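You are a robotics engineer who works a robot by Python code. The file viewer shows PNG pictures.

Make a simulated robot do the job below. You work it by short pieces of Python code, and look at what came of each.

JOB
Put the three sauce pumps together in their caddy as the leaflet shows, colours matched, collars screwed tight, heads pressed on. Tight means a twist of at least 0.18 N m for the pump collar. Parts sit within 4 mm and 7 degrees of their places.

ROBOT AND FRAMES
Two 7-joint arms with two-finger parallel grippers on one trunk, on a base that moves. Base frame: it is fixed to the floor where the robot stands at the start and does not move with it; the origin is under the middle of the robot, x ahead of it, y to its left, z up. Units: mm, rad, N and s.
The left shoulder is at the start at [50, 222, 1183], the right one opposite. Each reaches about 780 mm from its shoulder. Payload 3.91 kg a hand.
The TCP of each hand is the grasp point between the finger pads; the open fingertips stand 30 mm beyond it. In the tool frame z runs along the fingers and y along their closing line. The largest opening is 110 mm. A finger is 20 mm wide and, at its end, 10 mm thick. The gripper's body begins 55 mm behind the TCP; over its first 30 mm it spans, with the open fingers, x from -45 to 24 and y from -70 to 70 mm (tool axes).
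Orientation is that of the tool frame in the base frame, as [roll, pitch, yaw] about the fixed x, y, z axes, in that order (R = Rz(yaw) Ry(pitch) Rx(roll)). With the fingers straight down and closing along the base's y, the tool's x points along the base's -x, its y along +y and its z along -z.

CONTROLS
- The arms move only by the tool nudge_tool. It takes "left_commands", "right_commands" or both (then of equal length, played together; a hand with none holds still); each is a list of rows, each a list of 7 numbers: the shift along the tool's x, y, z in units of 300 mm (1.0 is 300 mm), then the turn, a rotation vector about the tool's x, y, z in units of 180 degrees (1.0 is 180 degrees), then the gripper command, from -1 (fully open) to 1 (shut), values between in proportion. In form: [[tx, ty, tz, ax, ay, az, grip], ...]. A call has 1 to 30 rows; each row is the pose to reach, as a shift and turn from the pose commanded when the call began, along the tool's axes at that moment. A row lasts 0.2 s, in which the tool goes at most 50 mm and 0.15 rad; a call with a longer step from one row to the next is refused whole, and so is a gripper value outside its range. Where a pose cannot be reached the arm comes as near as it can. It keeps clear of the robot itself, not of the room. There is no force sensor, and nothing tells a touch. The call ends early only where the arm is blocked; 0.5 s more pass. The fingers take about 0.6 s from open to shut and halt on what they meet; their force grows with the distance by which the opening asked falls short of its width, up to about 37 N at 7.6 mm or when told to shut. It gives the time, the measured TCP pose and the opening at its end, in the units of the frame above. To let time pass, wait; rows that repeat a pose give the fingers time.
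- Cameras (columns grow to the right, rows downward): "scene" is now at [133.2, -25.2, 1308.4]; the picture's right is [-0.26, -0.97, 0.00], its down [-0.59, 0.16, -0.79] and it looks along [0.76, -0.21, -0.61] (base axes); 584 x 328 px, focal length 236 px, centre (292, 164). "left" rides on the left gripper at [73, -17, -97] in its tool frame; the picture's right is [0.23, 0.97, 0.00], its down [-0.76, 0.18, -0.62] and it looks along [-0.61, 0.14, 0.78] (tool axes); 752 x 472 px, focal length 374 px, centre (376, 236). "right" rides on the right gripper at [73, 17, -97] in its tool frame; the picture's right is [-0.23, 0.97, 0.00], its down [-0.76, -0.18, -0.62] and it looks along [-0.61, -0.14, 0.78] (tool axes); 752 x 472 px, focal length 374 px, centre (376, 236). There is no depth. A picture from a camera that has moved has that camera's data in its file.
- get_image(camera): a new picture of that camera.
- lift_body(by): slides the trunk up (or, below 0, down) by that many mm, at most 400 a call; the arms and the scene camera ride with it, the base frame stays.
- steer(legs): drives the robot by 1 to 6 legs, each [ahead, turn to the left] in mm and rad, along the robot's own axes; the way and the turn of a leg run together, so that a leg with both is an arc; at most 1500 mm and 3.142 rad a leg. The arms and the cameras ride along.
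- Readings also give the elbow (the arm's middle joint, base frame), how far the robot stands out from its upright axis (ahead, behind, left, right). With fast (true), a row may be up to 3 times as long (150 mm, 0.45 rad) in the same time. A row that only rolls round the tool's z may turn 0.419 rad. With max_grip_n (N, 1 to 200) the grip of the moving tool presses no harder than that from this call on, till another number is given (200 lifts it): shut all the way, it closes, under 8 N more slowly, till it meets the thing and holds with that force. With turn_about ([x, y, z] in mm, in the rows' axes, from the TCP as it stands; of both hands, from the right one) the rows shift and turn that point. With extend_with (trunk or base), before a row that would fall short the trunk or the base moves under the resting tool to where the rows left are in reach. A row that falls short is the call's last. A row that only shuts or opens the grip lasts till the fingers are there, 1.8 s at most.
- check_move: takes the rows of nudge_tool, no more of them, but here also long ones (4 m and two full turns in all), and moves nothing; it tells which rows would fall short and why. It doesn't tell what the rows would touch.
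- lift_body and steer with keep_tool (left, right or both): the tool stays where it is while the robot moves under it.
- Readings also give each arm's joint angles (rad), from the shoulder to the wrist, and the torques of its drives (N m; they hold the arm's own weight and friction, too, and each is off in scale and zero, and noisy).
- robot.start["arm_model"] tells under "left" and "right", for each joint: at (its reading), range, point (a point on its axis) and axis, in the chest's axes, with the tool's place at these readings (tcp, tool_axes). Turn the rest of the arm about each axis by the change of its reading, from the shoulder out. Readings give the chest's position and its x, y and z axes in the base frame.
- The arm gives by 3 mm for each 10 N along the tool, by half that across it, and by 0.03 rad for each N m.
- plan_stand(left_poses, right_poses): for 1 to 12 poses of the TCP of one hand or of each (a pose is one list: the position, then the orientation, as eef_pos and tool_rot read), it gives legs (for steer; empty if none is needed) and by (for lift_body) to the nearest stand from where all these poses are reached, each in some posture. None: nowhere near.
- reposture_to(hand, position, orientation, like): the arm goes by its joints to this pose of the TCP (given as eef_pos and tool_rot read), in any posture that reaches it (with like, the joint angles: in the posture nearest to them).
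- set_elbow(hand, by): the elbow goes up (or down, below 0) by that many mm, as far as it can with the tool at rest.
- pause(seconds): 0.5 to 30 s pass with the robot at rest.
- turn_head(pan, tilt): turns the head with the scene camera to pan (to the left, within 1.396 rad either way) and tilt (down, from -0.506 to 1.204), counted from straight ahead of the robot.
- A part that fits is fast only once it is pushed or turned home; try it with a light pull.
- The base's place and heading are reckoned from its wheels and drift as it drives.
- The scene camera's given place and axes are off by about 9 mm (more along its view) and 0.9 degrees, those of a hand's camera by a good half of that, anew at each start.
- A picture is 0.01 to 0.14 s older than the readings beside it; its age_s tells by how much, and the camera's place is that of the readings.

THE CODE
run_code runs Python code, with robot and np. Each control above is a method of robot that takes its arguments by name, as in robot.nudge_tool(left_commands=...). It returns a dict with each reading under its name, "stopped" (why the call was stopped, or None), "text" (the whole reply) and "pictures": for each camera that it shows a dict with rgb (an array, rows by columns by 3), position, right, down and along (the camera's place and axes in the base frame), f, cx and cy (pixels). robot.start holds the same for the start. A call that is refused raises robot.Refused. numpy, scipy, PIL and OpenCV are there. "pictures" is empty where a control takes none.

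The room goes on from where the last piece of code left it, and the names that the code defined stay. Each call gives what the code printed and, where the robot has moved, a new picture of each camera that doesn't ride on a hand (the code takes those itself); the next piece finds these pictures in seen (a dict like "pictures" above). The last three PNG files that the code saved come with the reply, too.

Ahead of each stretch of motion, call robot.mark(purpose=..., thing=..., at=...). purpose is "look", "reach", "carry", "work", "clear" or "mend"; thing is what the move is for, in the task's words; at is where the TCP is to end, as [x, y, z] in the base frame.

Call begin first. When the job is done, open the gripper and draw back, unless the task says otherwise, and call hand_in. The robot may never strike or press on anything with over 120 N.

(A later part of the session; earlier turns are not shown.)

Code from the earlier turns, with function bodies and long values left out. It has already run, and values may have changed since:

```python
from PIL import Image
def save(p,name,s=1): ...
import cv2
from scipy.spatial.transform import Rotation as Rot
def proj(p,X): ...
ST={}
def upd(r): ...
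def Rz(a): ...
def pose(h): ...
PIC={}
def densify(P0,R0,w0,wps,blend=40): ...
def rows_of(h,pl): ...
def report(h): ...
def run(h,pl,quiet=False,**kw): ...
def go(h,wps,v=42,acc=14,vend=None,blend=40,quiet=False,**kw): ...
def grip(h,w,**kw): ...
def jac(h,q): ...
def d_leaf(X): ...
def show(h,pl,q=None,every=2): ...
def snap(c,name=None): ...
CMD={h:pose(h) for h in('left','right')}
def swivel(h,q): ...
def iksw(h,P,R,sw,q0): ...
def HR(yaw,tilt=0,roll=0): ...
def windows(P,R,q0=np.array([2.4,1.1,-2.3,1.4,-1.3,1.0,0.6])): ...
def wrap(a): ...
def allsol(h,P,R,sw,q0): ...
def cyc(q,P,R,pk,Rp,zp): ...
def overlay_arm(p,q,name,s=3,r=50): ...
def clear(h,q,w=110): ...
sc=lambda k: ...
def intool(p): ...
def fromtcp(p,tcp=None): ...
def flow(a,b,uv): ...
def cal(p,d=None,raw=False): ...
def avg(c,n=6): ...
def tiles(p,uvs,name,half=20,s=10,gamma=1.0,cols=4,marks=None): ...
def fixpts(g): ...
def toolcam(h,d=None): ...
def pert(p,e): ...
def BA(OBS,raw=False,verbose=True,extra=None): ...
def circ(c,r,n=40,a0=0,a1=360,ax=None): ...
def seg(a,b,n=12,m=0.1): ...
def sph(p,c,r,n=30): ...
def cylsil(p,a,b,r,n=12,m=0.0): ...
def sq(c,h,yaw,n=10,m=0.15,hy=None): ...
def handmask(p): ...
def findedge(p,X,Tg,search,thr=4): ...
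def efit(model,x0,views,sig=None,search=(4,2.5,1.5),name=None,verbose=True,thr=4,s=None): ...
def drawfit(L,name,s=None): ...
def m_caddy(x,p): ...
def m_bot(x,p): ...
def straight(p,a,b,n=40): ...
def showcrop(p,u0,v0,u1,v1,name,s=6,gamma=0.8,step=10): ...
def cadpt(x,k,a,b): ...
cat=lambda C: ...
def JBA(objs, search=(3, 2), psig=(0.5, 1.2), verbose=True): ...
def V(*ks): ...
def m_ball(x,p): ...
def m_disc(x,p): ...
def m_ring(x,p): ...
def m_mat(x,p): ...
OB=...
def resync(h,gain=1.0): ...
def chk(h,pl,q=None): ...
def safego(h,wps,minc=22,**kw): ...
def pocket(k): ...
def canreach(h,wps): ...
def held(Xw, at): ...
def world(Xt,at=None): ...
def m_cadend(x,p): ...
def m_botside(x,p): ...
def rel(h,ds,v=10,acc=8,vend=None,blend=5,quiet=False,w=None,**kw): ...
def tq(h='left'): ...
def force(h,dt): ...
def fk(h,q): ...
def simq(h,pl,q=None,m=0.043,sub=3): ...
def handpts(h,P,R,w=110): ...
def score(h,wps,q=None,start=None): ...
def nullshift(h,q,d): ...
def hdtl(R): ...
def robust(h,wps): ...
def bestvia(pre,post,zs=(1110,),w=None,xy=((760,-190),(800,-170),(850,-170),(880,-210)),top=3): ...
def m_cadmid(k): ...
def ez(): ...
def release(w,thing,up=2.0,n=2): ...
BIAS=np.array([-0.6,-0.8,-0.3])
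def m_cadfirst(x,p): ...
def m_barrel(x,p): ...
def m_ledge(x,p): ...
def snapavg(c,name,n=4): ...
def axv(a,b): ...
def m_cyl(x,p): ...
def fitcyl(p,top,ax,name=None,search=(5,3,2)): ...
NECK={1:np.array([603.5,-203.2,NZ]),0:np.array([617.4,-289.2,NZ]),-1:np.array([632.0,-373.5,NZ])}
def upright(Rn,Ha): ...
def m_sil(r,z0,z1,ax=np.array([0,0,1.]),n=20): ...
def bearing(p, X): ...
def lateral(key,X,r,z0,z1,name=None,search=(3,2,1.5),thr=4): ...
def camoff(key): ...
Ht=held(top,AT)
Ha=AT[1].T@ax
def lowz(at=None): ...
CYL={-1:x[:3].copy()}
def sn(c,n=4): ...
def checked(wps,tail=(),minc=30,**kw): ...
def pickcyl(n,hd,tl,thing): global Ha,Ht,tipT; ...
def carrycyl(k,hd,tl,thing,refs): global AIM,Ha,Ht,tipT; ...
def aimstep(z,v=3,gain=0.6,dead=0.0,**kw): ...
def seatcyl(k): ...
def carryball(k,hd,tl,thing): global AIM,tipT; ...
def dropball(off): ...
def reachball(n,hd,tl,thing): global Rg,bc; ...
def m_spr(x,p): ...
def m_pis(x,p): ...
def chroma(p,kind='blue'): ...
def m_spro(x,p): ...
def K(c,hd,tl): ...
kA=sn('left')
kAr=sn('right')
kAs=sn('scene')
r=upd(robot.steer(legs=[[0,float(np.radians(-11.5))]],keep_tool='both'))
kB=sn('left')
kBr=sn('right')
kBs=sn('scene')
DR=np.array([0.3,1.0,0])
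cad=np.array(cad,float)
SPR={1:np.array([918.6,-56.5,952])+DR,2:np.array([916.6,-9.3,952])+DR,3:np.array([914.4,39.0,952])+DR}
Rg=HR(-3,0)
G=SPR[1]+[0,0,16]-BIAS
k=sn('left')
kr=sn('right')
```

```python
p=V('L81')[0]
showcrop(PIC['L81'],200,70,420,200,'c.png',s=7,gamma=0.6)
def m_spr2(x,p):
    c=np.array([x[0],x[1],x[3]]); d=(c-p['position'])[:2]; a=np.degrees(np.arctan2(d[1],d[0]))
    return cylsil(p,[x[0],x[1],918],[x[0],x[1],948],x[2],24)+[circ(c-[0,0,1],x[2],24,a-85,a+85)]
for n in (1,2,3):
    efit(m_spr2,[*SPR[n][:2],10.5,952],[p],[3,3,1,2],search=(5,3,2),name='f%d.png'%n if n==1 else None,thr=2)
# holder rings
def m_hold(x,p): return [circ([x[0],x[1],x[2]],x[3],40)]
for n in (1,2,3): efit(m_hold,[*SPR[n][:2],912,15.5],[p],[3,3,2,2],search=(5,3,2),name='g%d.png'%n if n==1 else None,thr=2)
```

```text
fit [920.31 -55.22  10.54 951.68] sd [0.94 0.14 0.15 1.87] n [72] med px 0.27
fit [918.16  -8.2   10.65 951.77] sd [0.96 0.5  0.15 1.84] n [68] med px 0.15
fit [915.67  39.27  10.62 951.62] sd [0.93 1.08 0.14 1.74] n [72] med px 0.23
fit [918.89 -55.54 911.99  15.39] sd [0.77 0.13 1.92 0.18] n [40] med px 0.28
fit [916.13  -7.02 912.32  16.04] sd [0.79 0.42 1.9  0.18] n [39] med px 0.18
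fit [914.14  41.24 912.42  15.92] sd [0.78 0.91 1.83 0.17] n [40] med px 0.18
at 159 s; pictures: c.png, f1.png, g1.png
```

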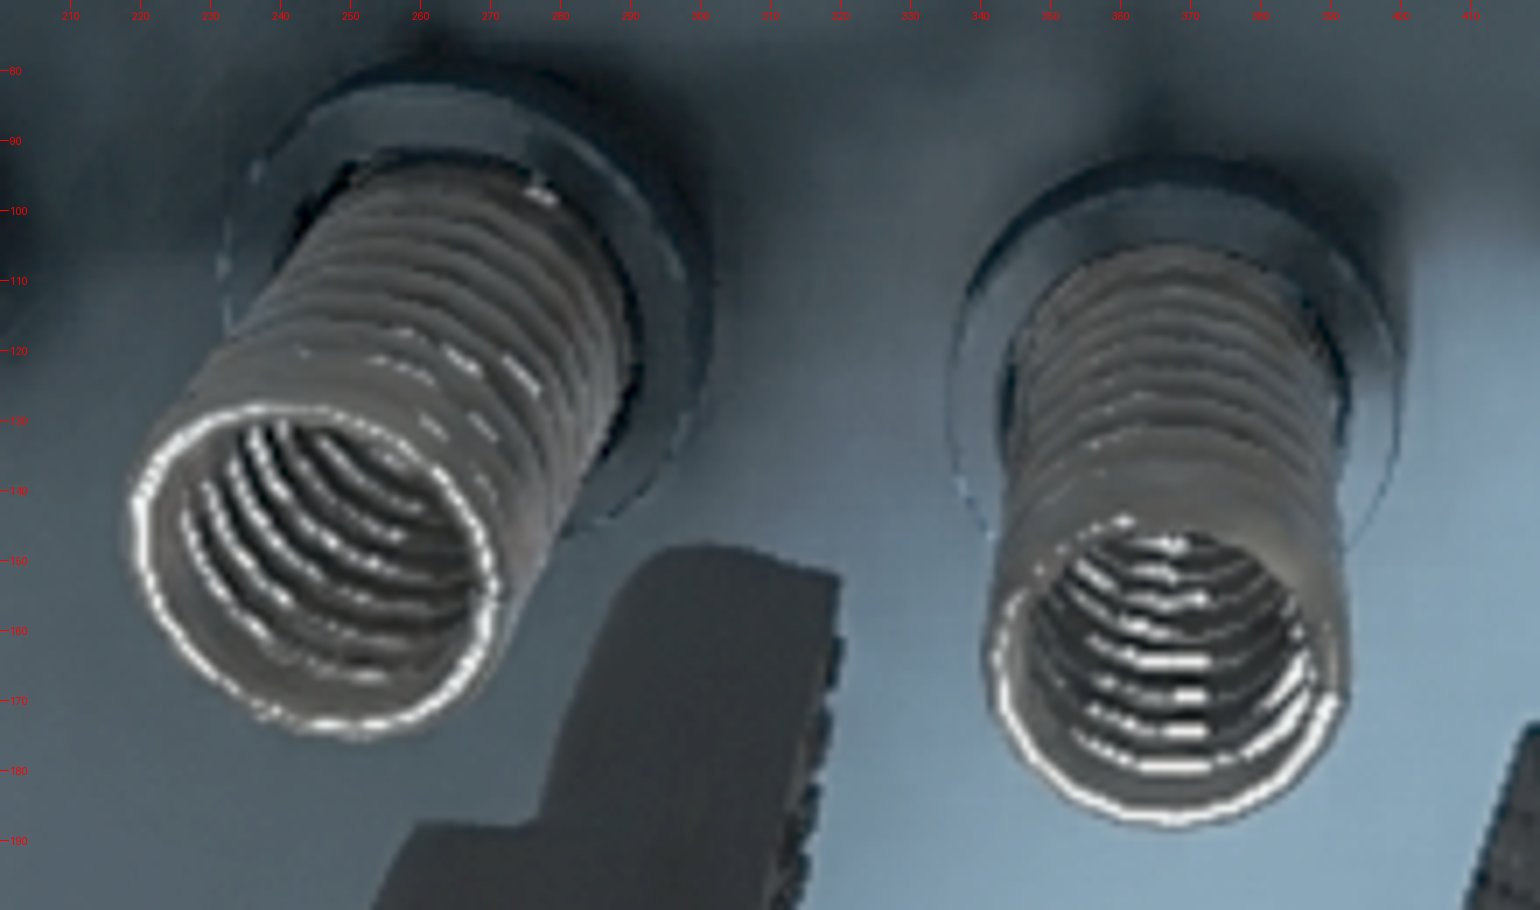

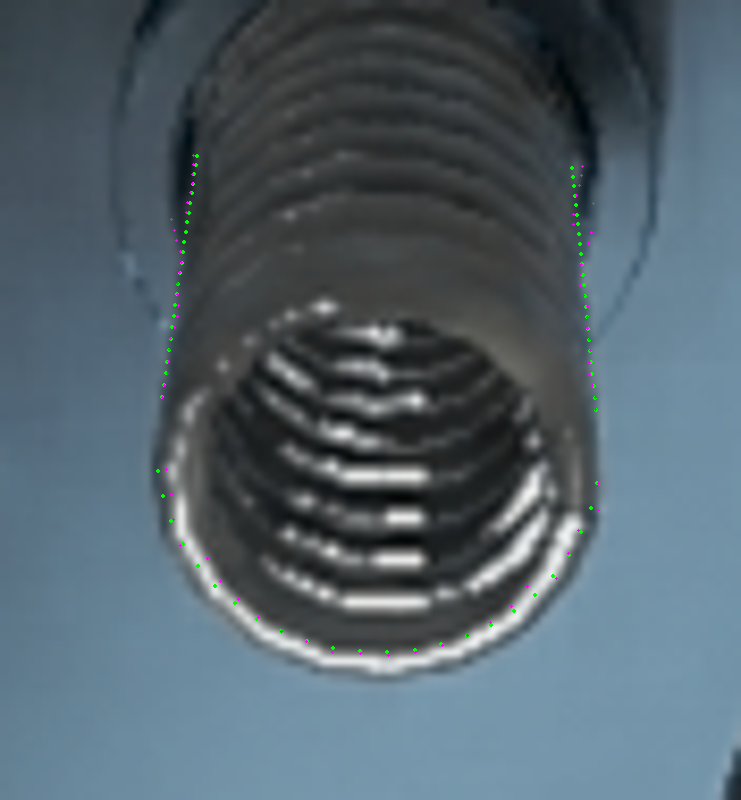

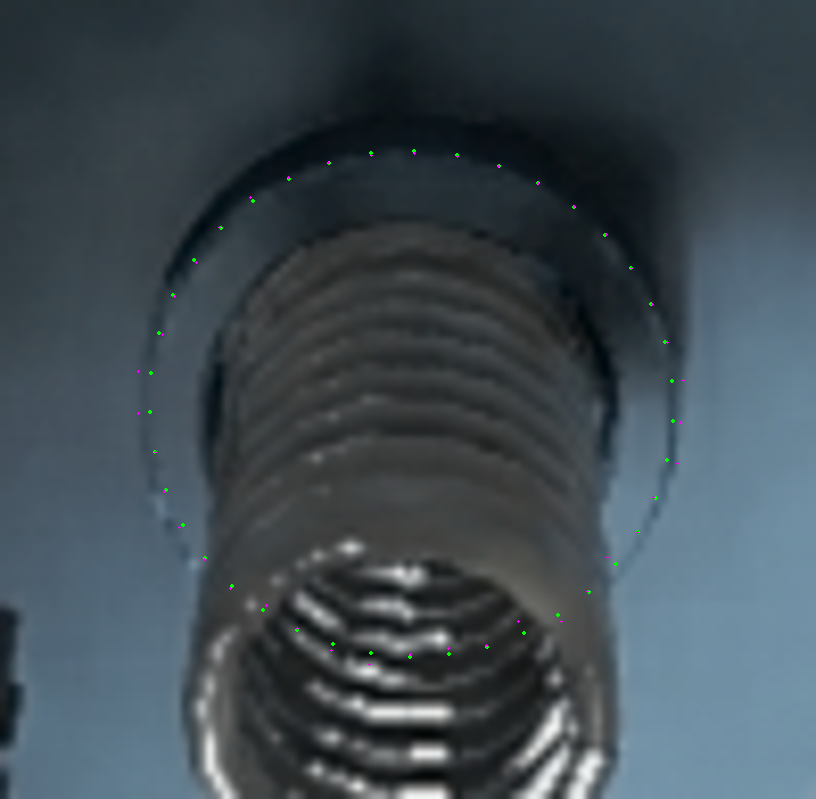

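```python
def m_sprt(x,p):   # top end: x,y,z,r ; silhouette of the top 30 mm
    c=np.array(x[:3]); d=(c-p['position'])[:2]; a=np.degrees(np.arctan2(d[1],d[0]))
    return cylsil(p,c-[0,0,26],c-[0,0,2],x[3],20)+[circ(c-[0,0,0.7],x[3],30,a-85,a+85)]
pc=chroma(V('L81')[0])
for n in (3,2,1): xs=efit(m_sprt,[*SPR[n],10.5],[pc],[3,3,.1,1],search=(5,3,2),name='f1.png' if n==1 else None,thr=2)
c=np.array([918.9,-55.4,952]); G=c+[0,0,16]-BIAS
safego('left',[(G+[0,0,12],Rg,34),(G,Rg,34)],v=14,acc=10,vend=4,blend=6)
k=sn('left'); save(PIC[k],'left.png',2); print(k)
xs=efit(m_sprt,[*c,10.5],[chroma(V(k)[0])],[3,3,.1,1],search=(5,3,2),name='f2.png',thr=2); print('in hand',held(xs[:3],pose('left')))
```

```text
fit [914.98  39.76 952.    10.53] sd [0.07 0.08 0.1  0.02] n [70] med px 0.16
fit [917.37  -7.79 952.    10.8 ] sd [0.08 0.05 0.1  0.03] n [64] med px 0.15
fit [919.08 -55.37 952.    10.17] sd [0.07 0.03 0.1  0.03] n [70] med px 0.12
rows 4 clear arm/hand [ 90 234] ik err 0.1 q end [-0.33  1.86 -0.56  1.11 -0.8   0.98  0.44] elbow [ 696.   50. 1308.]
left t 160.1 at [918.4 -54.5 967.4] err [-1.1  0.1 -0.9] rot [-4.9 -5.7 -1.7] w 33.6 elbow [694.9, 50.2, 1308.4] q [-0.302, 1.868, -0.595, 1.124, -0.791, 0.969, 0.438] stopped None
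   clear now (92, 242) chest z 1241.5
L83
fit [917.8  -55.78 952.    10.07] sd [0.08 0.03 0.1  0.03] n [70] med px 0.19
in hand [-0.618  1.235 15.402]
at 160 s; pictures: scene, f1.png, left.png, f2.png
```

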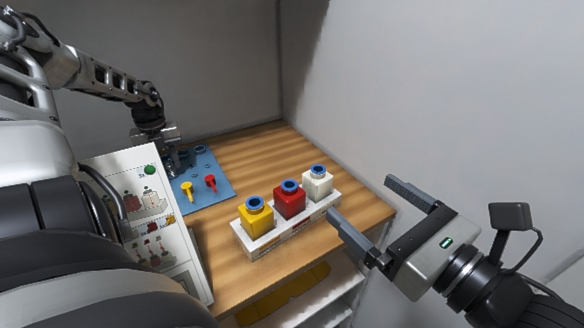

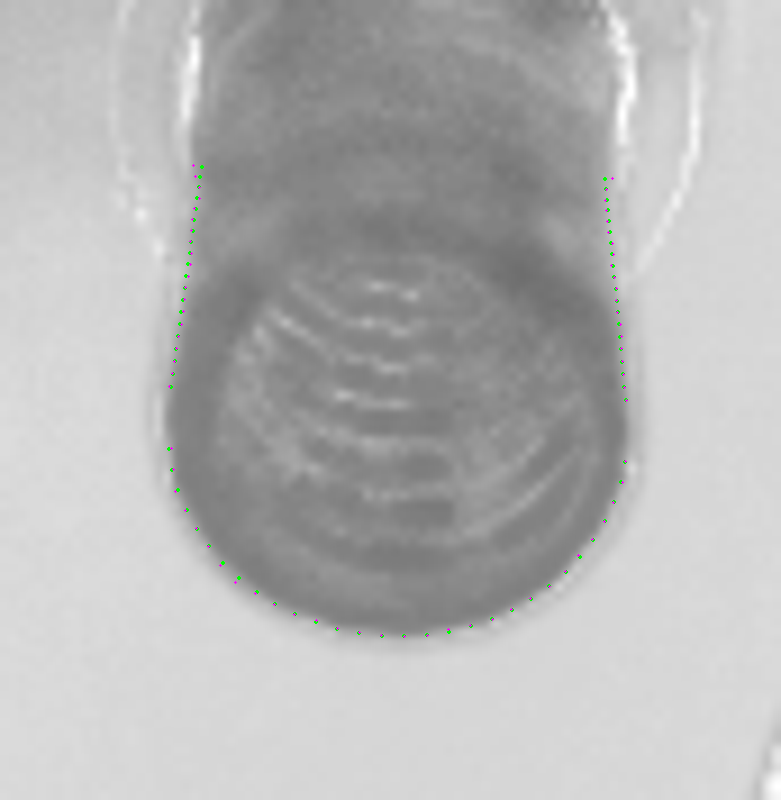

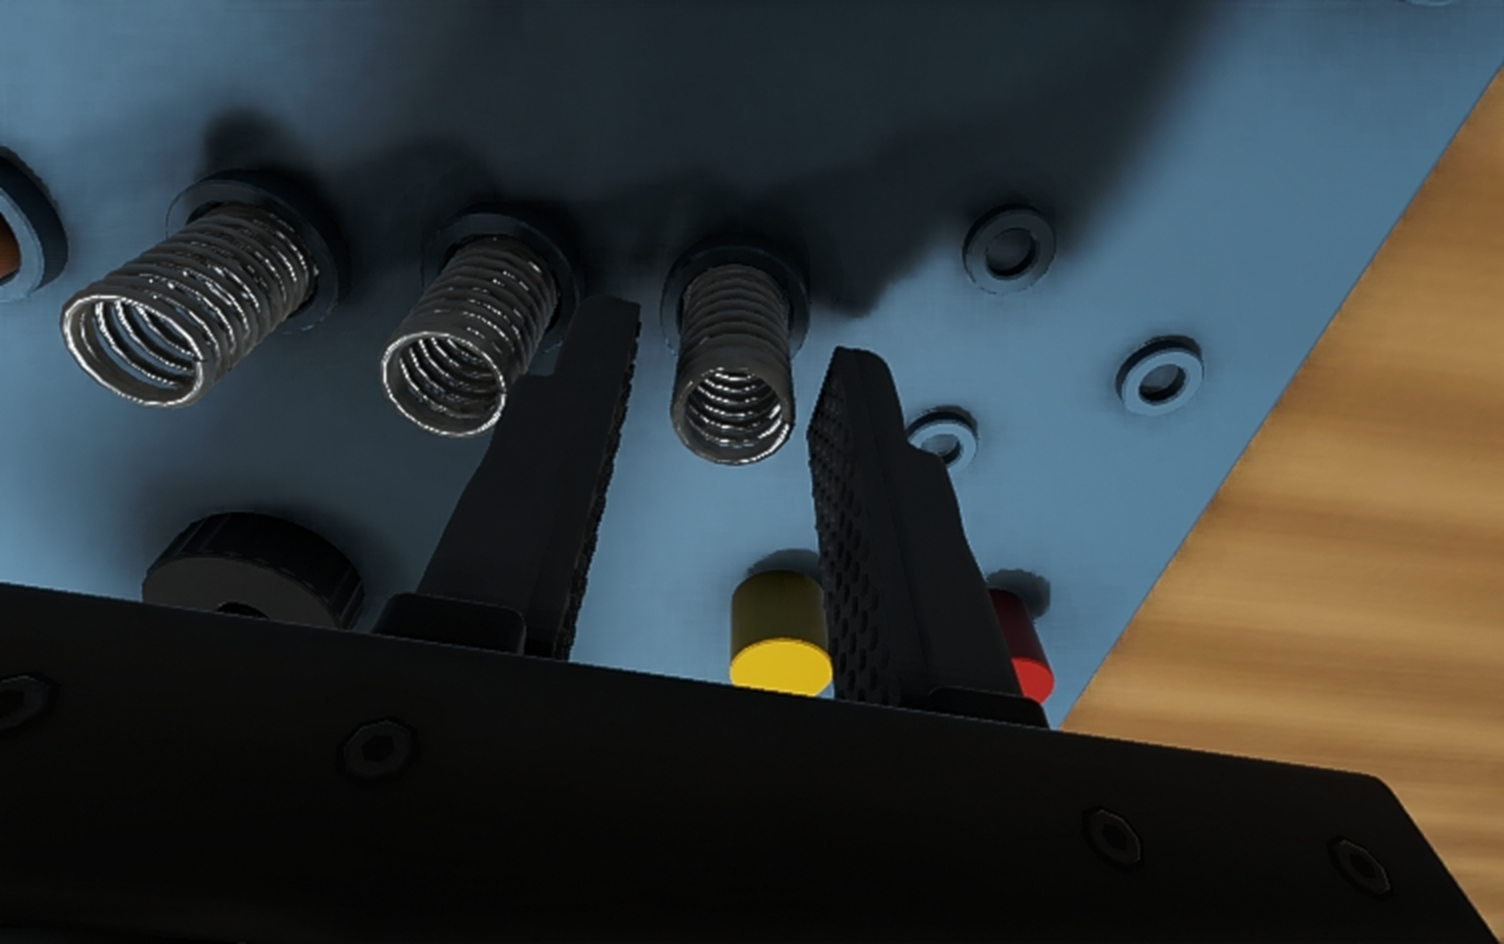

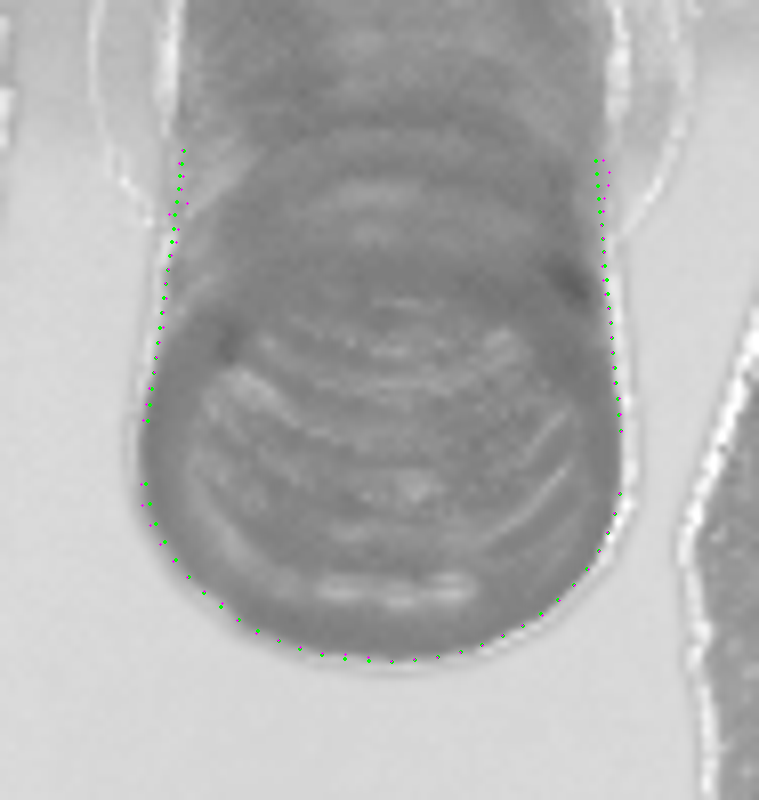

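```python
print('last cyl Ht',Ht,Ha)
grip('left',0,max_grip_n=12); k=sn('left'); AT=pose('left'); save(PIC[k],'left.png',2); print(k,ST['left_grip_width'])
showcrop(PIC[k],310,105,430,245,'c.png',s=7,gamma=0.6)
P,R=CMD['left']
for hd in (-35,-42,-50,-58):
    T=CYL[-1]+[0,0,68]
    wps=[(P+[0,0,40],R,None,18),([810,-170,1112],HR(-20,0),None,70),(T+[12,8,22],HR(hd),None,20),(T,HR(hd)),(T-[0,0,36],HR(hd))]
    print(hd,robust('left',wps))
```

```text
last cyl Ht [-0.165  0.025 21.776] [ 0.345 -0.008 -0.939]
left t 161.4 at [918.3 -54.5 967.4] err [-1.2  0.1 -0.9] rot [-4.9 -5.8  0.3] w 21.5 elbow [694.9, 50.2, 1308.4] q [-0.302, 1.868, -0.593, 1.124, -0.791, 0.969, 0.438] stopped None
L84 21.5
-35 (90, 115, 0.1, 17, 0.16, array([-0.808,  2.523,  0.332,  1.641, -0.866,  0.938,  1.014]))
-42 (90, 117, 0.1, 17, 0.16, array([-0.808,  2.523,  0.332,  1.641, -0.866,  0.938,  0.892]))
-50 (90, 120, 0.1, 17, 0.15, array([-0.808,  2.523,  0.332,  1.641, -0.866,  0.938,  0.752]))
-58 (90, 122, 0.1, 17, 0.13, array([-0.808,  2.523,  0.332,  1.641, -0.866,  0.938,  0.612]))
at 161 s; pictures: scene, left.png, c.png
```

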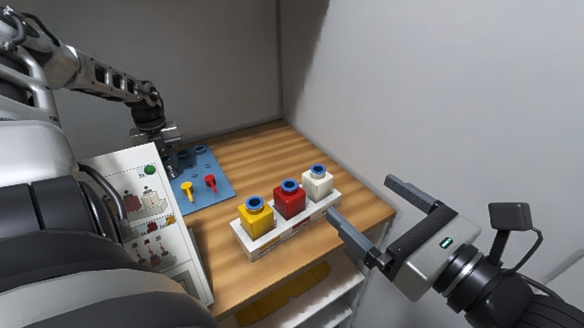

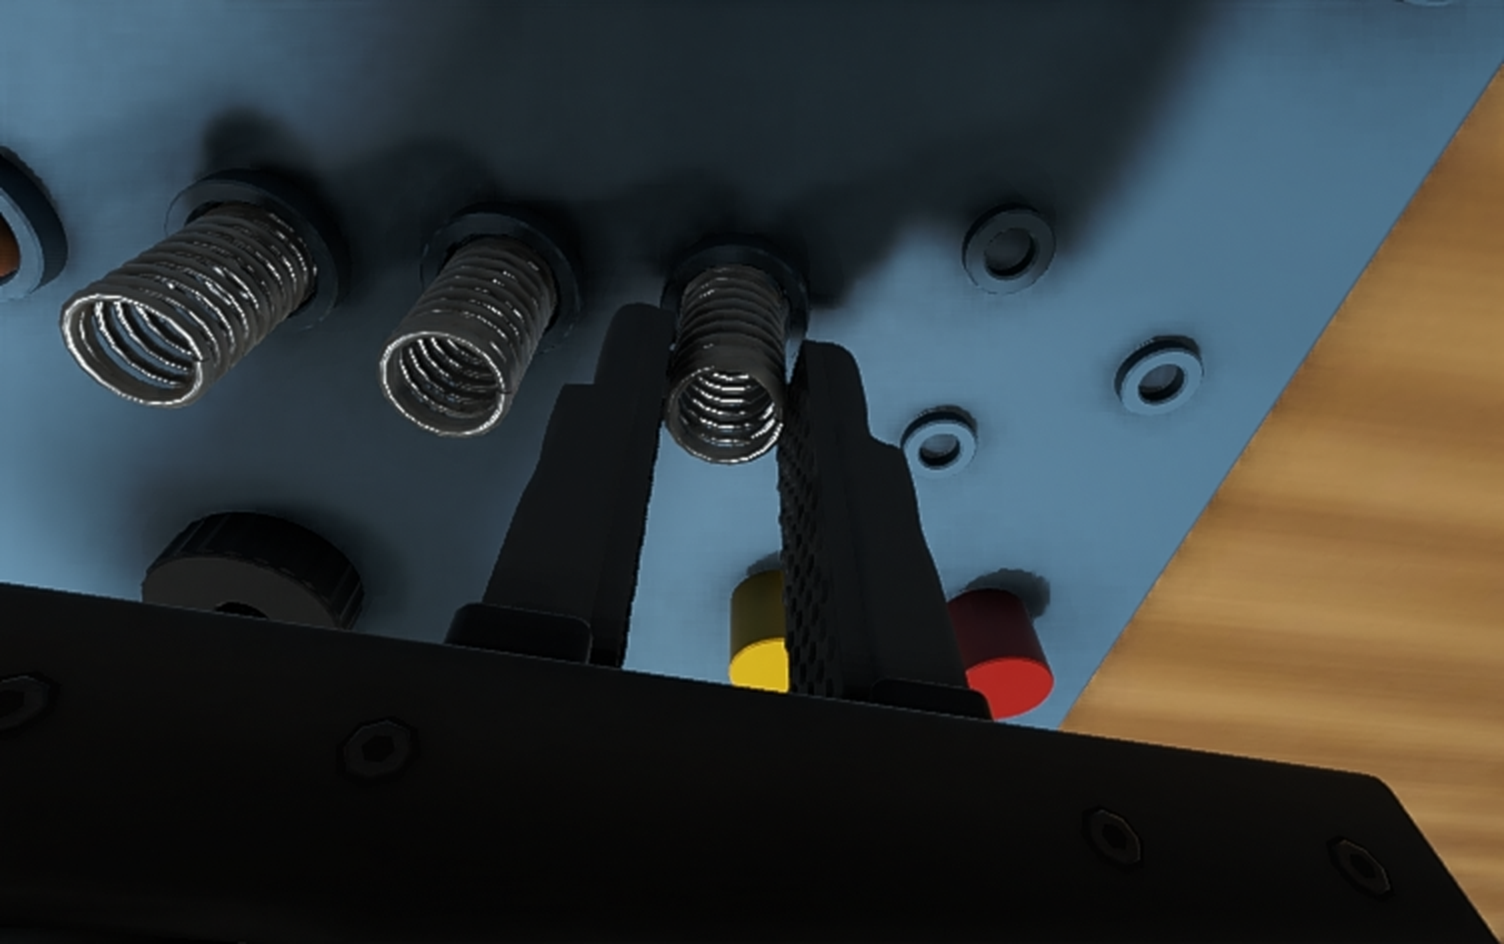

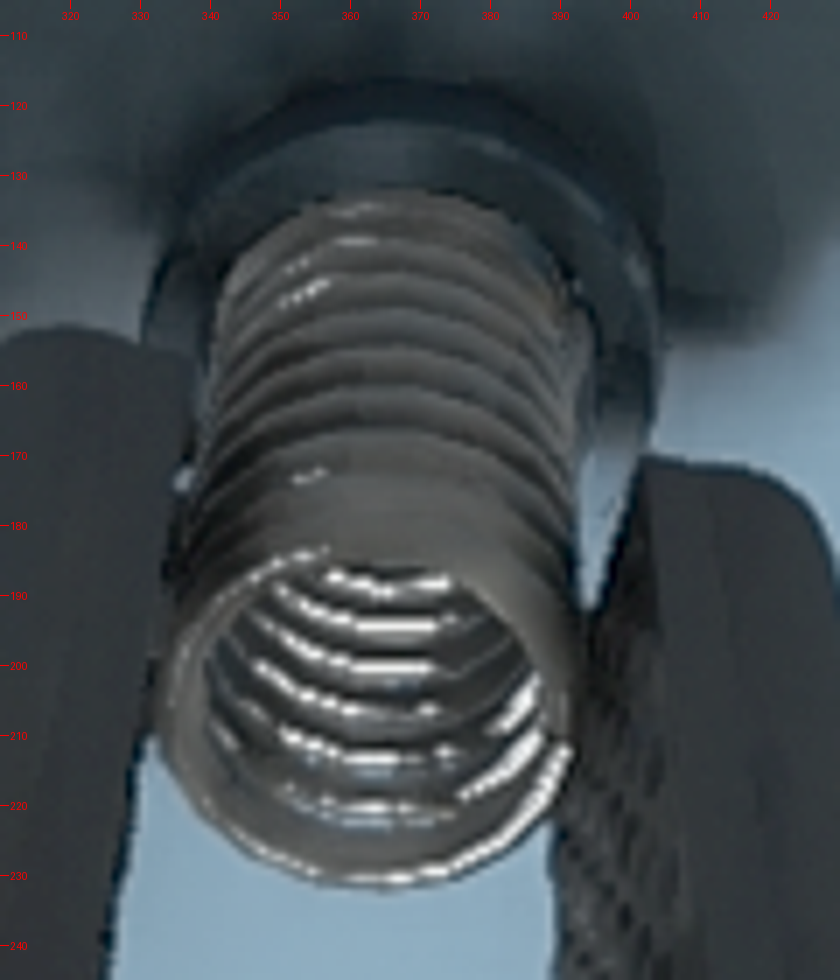

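```python
tipT=np.array([-0.5,0.0,60.5]); Rp=HR(-58); T=CYL[-1]+[0,0,7]-Rp@tipT-BIAS; P,R=CMD['left']
robot.mark(purpose='carry',thing='spring',at=(T-[0,0,36]).tolist())
checked([(P+[0,0,42],R,None,18),([810,-170,1112],HR(-24,0),None,70),(T+[12,8,22],Rp,None,20),(T,Rp)],[(T-[0,0,38],Rp)],v=38,acc=11)
kl,kr,ks=sn('left'),sn('right'),sn('scene'); print(kl,kr,ks)
save(PIC[kr],'right.png',2); showcrop(PIC[kl],290,70,450,250,'c.png',s=6,gamma=0.7)
u,v=proj(V(kr)[0],CYL[-1]); showcrop(PIC[kr],int(u)-50,int(v)-80,int(u)+50,int(v)+30,'d.png',s=8,gamma=0.9)
```

```text
(90, 126, 0.1, 17, 0.13, array([-0.812,  2.523,  0.328,  1.64 , -0.866,  0.932,  0.61 ]))
every row is in reach
rows 18 clear arm/hand [ 94 126] ik err 0.1 q end [-0.73  2.52  0.33  1.63 -0.83  1.02  0.59] elbow [ 626. -120. 1413.]
left t 165.4 at [ 632.8 -374.1 1081.9] err [-1.2 -1.7 -2. ] rot [-2.9 -4.9  6.3] w 21.1 elbow [653.0, -108.4, 1385.0] q [-0.803, 2.388, 0.527, 1.639, -1.021, 1.14, 0.705] stopped None
   clear now (144, 227) chest z 1240.3
L85 R86 S87
at 165 s; pictures: scene, right.png, c.png, d.png
```

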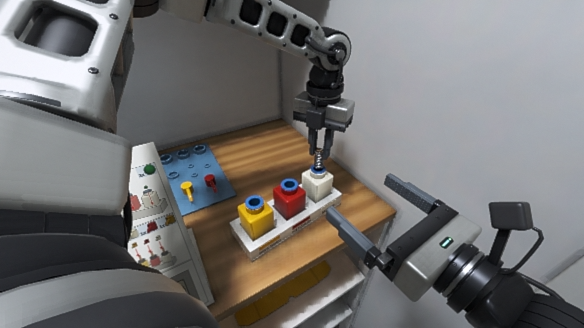

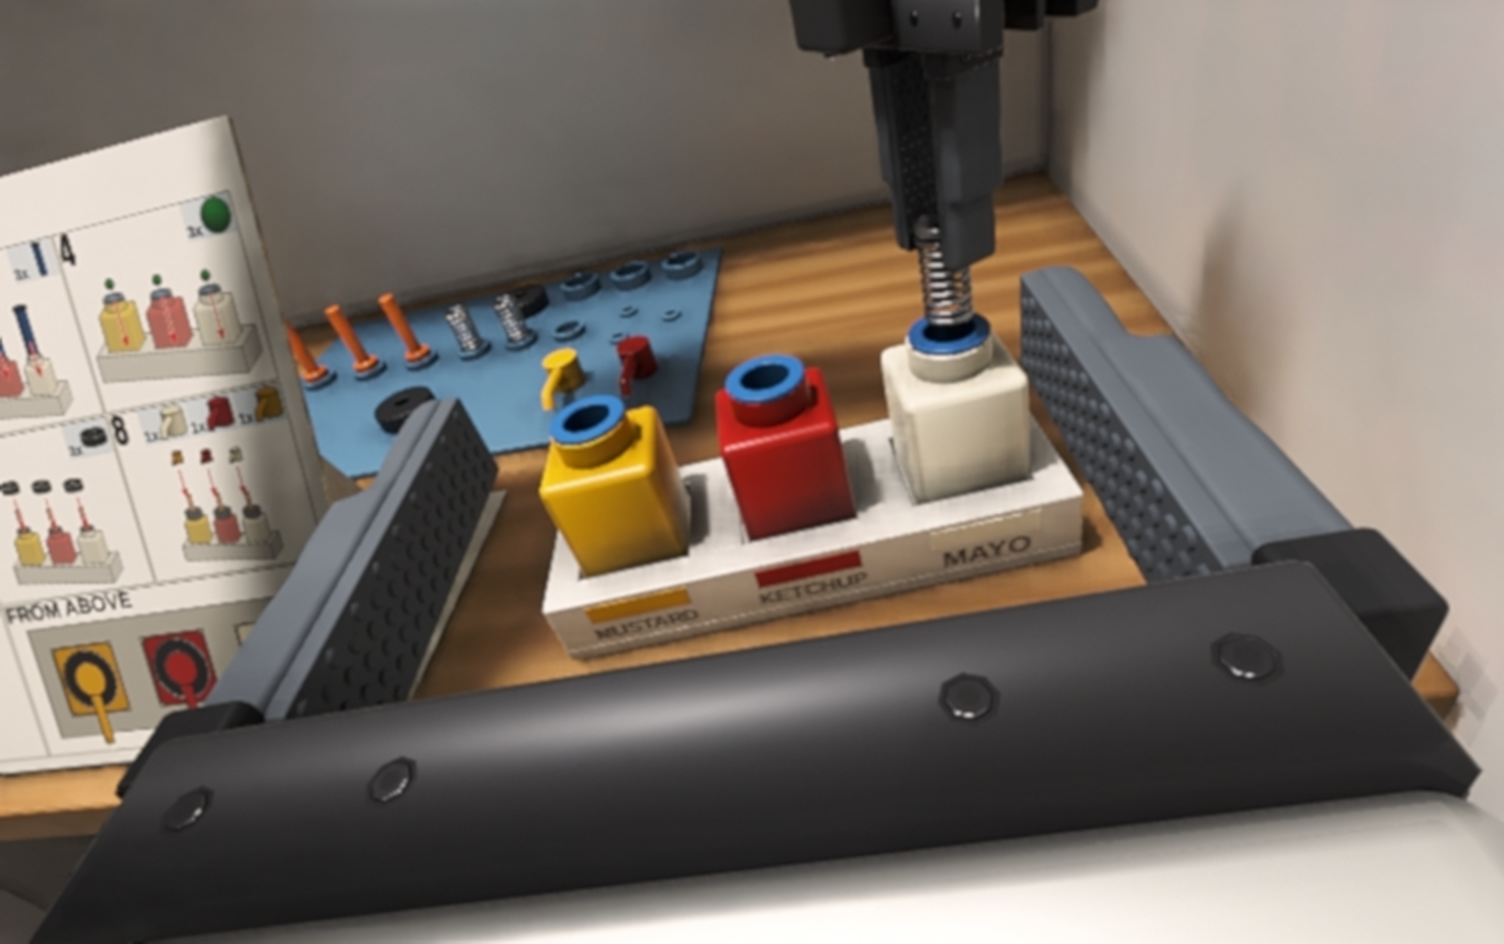

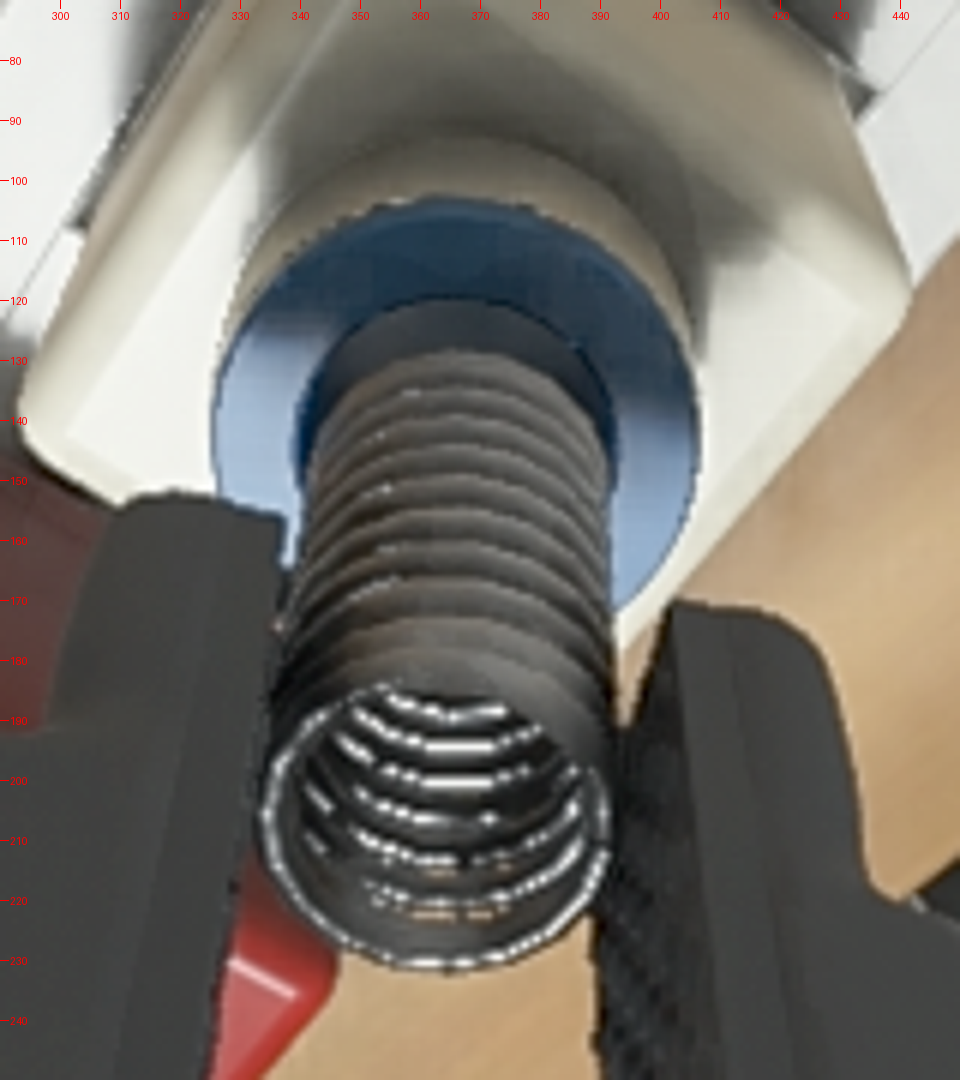

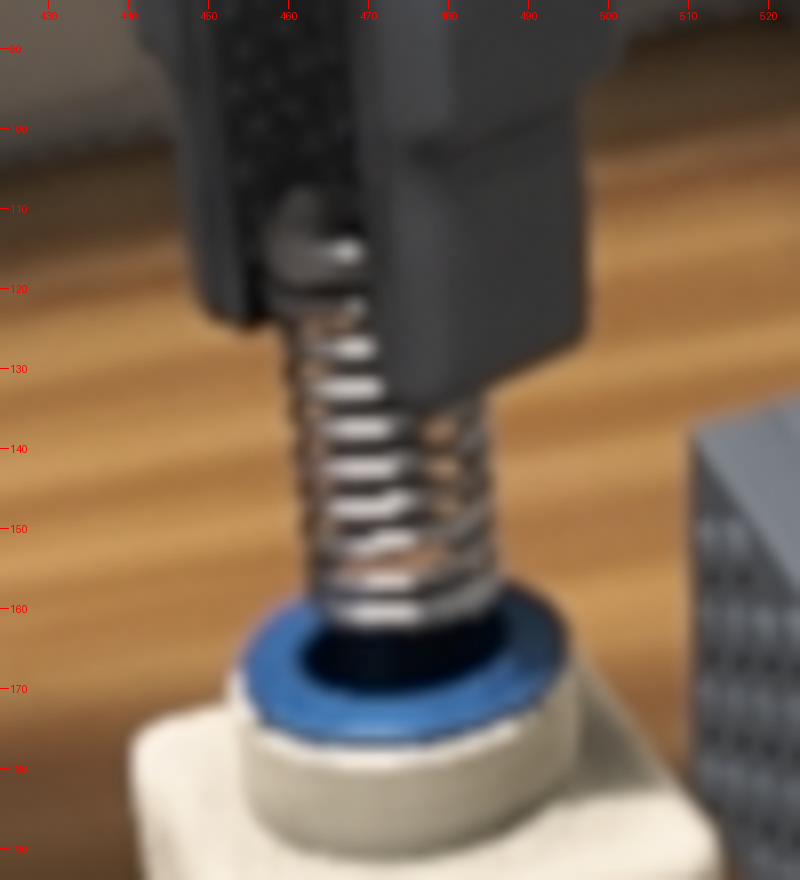

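```python
def arc(p,c,r,a0,a1,n=24):   # angles counted from the direction toward the camera
    d=(p['position']-np.array(c))[:2]; a=np.degrees(np.arctan2(d[1],d[0])); return circ(c,r,n,a+a0,a+a1)
def shifted(p,d):
    q={k:v for k,v in p.items()}; q['position']=p['position']-np.array(d); return q
def onrim(key,C,span=100,name=None,search=(4,2.5,1.5),thr=2):
    p=V(key)[0]
    def m(x,p): c=[x[0],x[1],C[2]]; return [arc(p,c,x[3],-span,span,30),arc(p,c,x[2],-span,span,30)] if key[0]!='L' else [arc(p,c,x[3],-span,span,30),arc(p,c,x[2],60,span+15,10),arc(p,c,x[2],-span-15,-60,10)]
    x=efit(m,[*C[:2],18.25,11.7],[p],[3,3,.3,.3],search=search,name=name,thr=thr)
    return shifted(p,[x[0]-C[0],x[1]-C[1],0])
C=np.r_[CYL[-1][:2],1016.3]
pl_=onrim(kl,C,name='a.png'); pr_=onrim(kr,C,name='b.png')
def m_sprb(x,p):
    c=np.array(x[:3]); return cylsil(p,c+[0,0,2],c+[0,0,18],x[3],14)+[arc(p,c+[0,0,0.6],x[3]-0.1,-75,75,24)]
x0=world(tipT); print('expected',x0-C)
x=efit(m_sprb,[*x0,10.5],[pl_,pr_],[3,3,4,.3],search=(4,2.5,1.5),name='c.png',thr=2); print('tip-rim',x[:3]-C)
```

```text
fit [ 632.34 -373.45   18.25   12.03] sd [0.07 0.07 0.06 0.06] n [47] med px 0.27
fit [ 633.28 -372.73   18.17   11.36] sd [0.22 0.09 0.15 0.12] n [52] med px 0.2
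expected [-0.345 -1.097  5.098]
fit [ 633.56 -373.57 1023.49   10.66] sd [0.05 0.05 0.13 0.04] n [41, 52] med px 0.29
tip-rim [ 0.393 -0.814  7.19 ]
at 165 s; pictures: a.png, b.png, c.png
```

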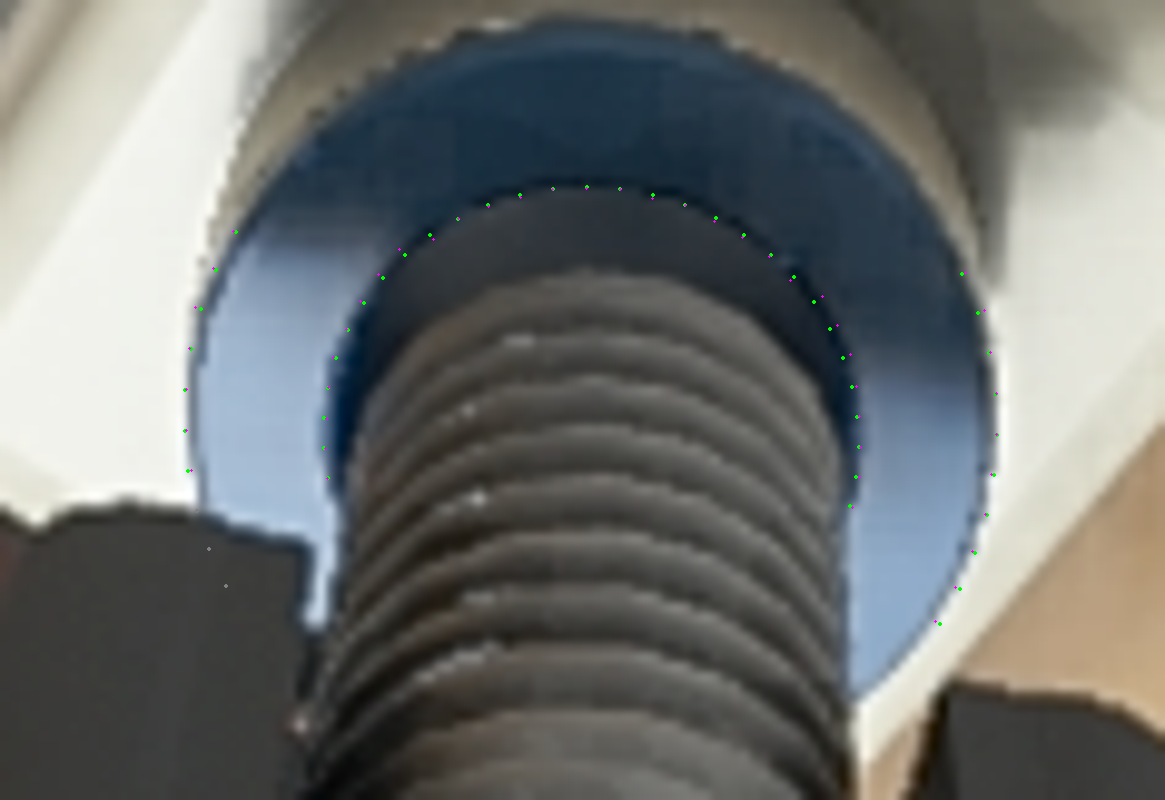

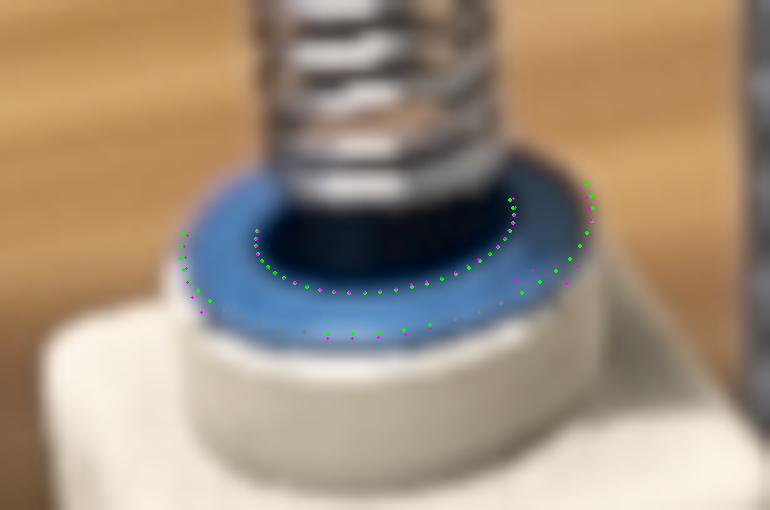

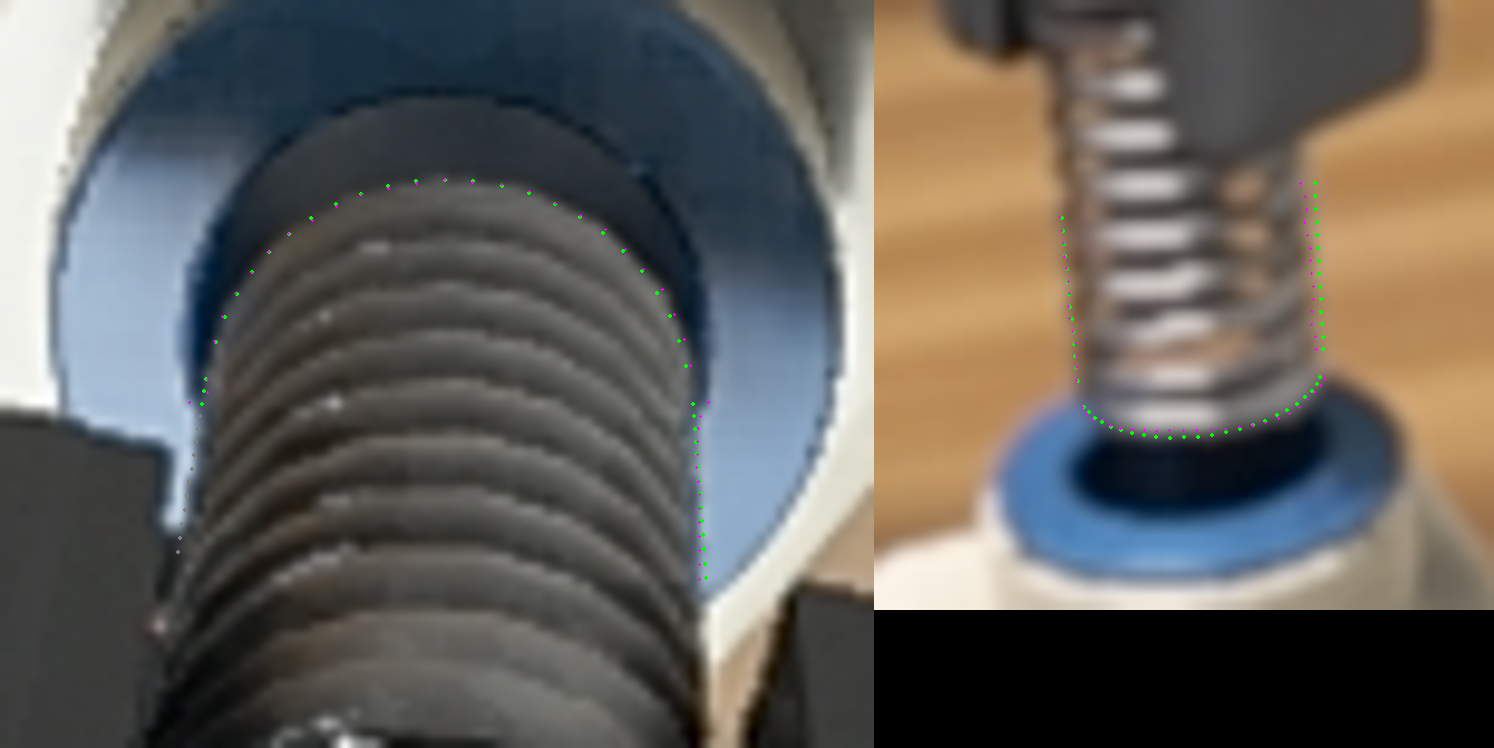

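```python
off=x[:3]-C; AT=pose('left')
rel('left',[[-off[0],-off[1],-3.5],[-off[0],-off[1],-11.5]],v=4,acc=4,vend=3,blend=1)
kl,kr=sn('left'),sn('right'); print(kl,kr,'moved',pose('left')[0]-AT[0])
showcrop(PIC[kl],290,70,450,250,'c.png',s=5,gamma=0.7)
u,v=proj(V(kr)[0],CYL[-1]); showcrop(PIC[kr],int(u)-50,int(v)-80,int(u)+50,int(v)+30,'d.png',s=7,gamma=0.9)
```

```text
left t 166.5 at [ 634.2 -372.  1072.7] err [ 0.6 -0.4  0.3] rot [-2.  -4.3  6.3] w 21.1 elbow [652.4, -107.9, 1380.4] q [-0.82, 2.386, 0.518, 1.649, -1.033, 1.112, 0.71] stopped None
L88 R89 moved [ 1.4  2.1 -9.2]
at 167 s; pictures: scene, c.png, d.png
```

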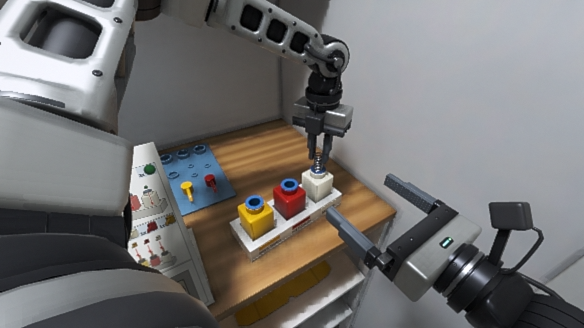

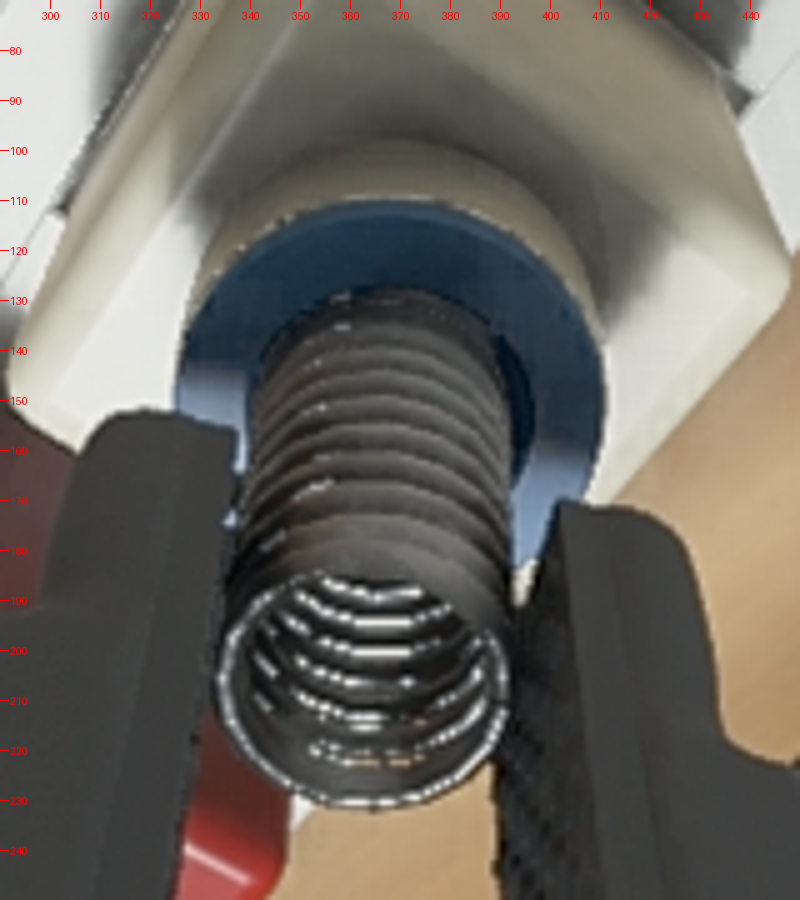

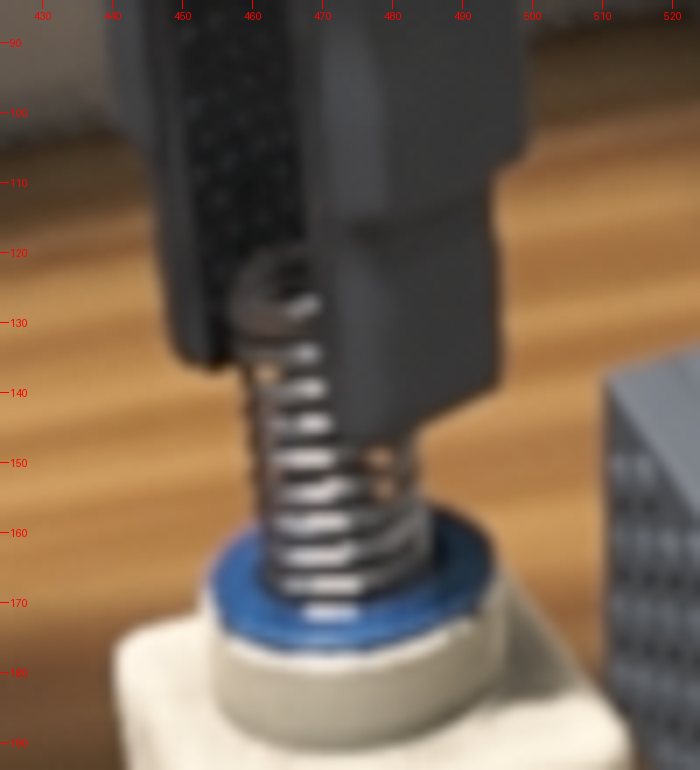

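```python
ims=[]
for key in ('R86','R89'):
    a=PIC[key]['rgb'][140:190,445:505]; ims.append(cv2.resize(a,None,fx=12,fy=12,interpolation=cv2.INTER_NEAREST))
Image.fromarray(np.hstack(ims)).save('d.png')
ims=[]
for key in ('L85','L88'):
    a=(255*(PIC[key]['rgb'][100:180,320:415]/255.)**0.55).astype(np.uint8); ims.append(cv2.resize(a,None,fx=8,fy=8,interpolation=cv2.INTER_CUBIC))
Image.fromarray(np.hstack(ims)).save('c.png')
pl_=onrim(kl,C); pr_=onrim(kr,C)
def m_sprs(x,p):
    c=np.array([x[0],x[1],C[2]]); return cylsil(p,c+[0,0,3],c+[0,0,14],x[2],14)
y=efit(m_sprs,[*C[:2],10.6],[pl_,pr_],[3,3,.1],search=(4,2.5,1.5),thr=2); print(y[:2]-C[:2])
```

```text
fit [ 633.35 -372.46   18.41   12.27] sd [0.08 0.09 0.06 0.07] n [41] med px 0.23
fit [ 630.23 -371.25   18.68   10.92] sd [0.23 0.1  0.13 0.14] n [58] med px 0.39
fit [ 634.33 -373.01   10.57] sd [0.2  0.09 0.07] n [14, 27] med px 0.13
[ 1.157 -0.259]
at 167 s; pictures: d.png, c.png
```

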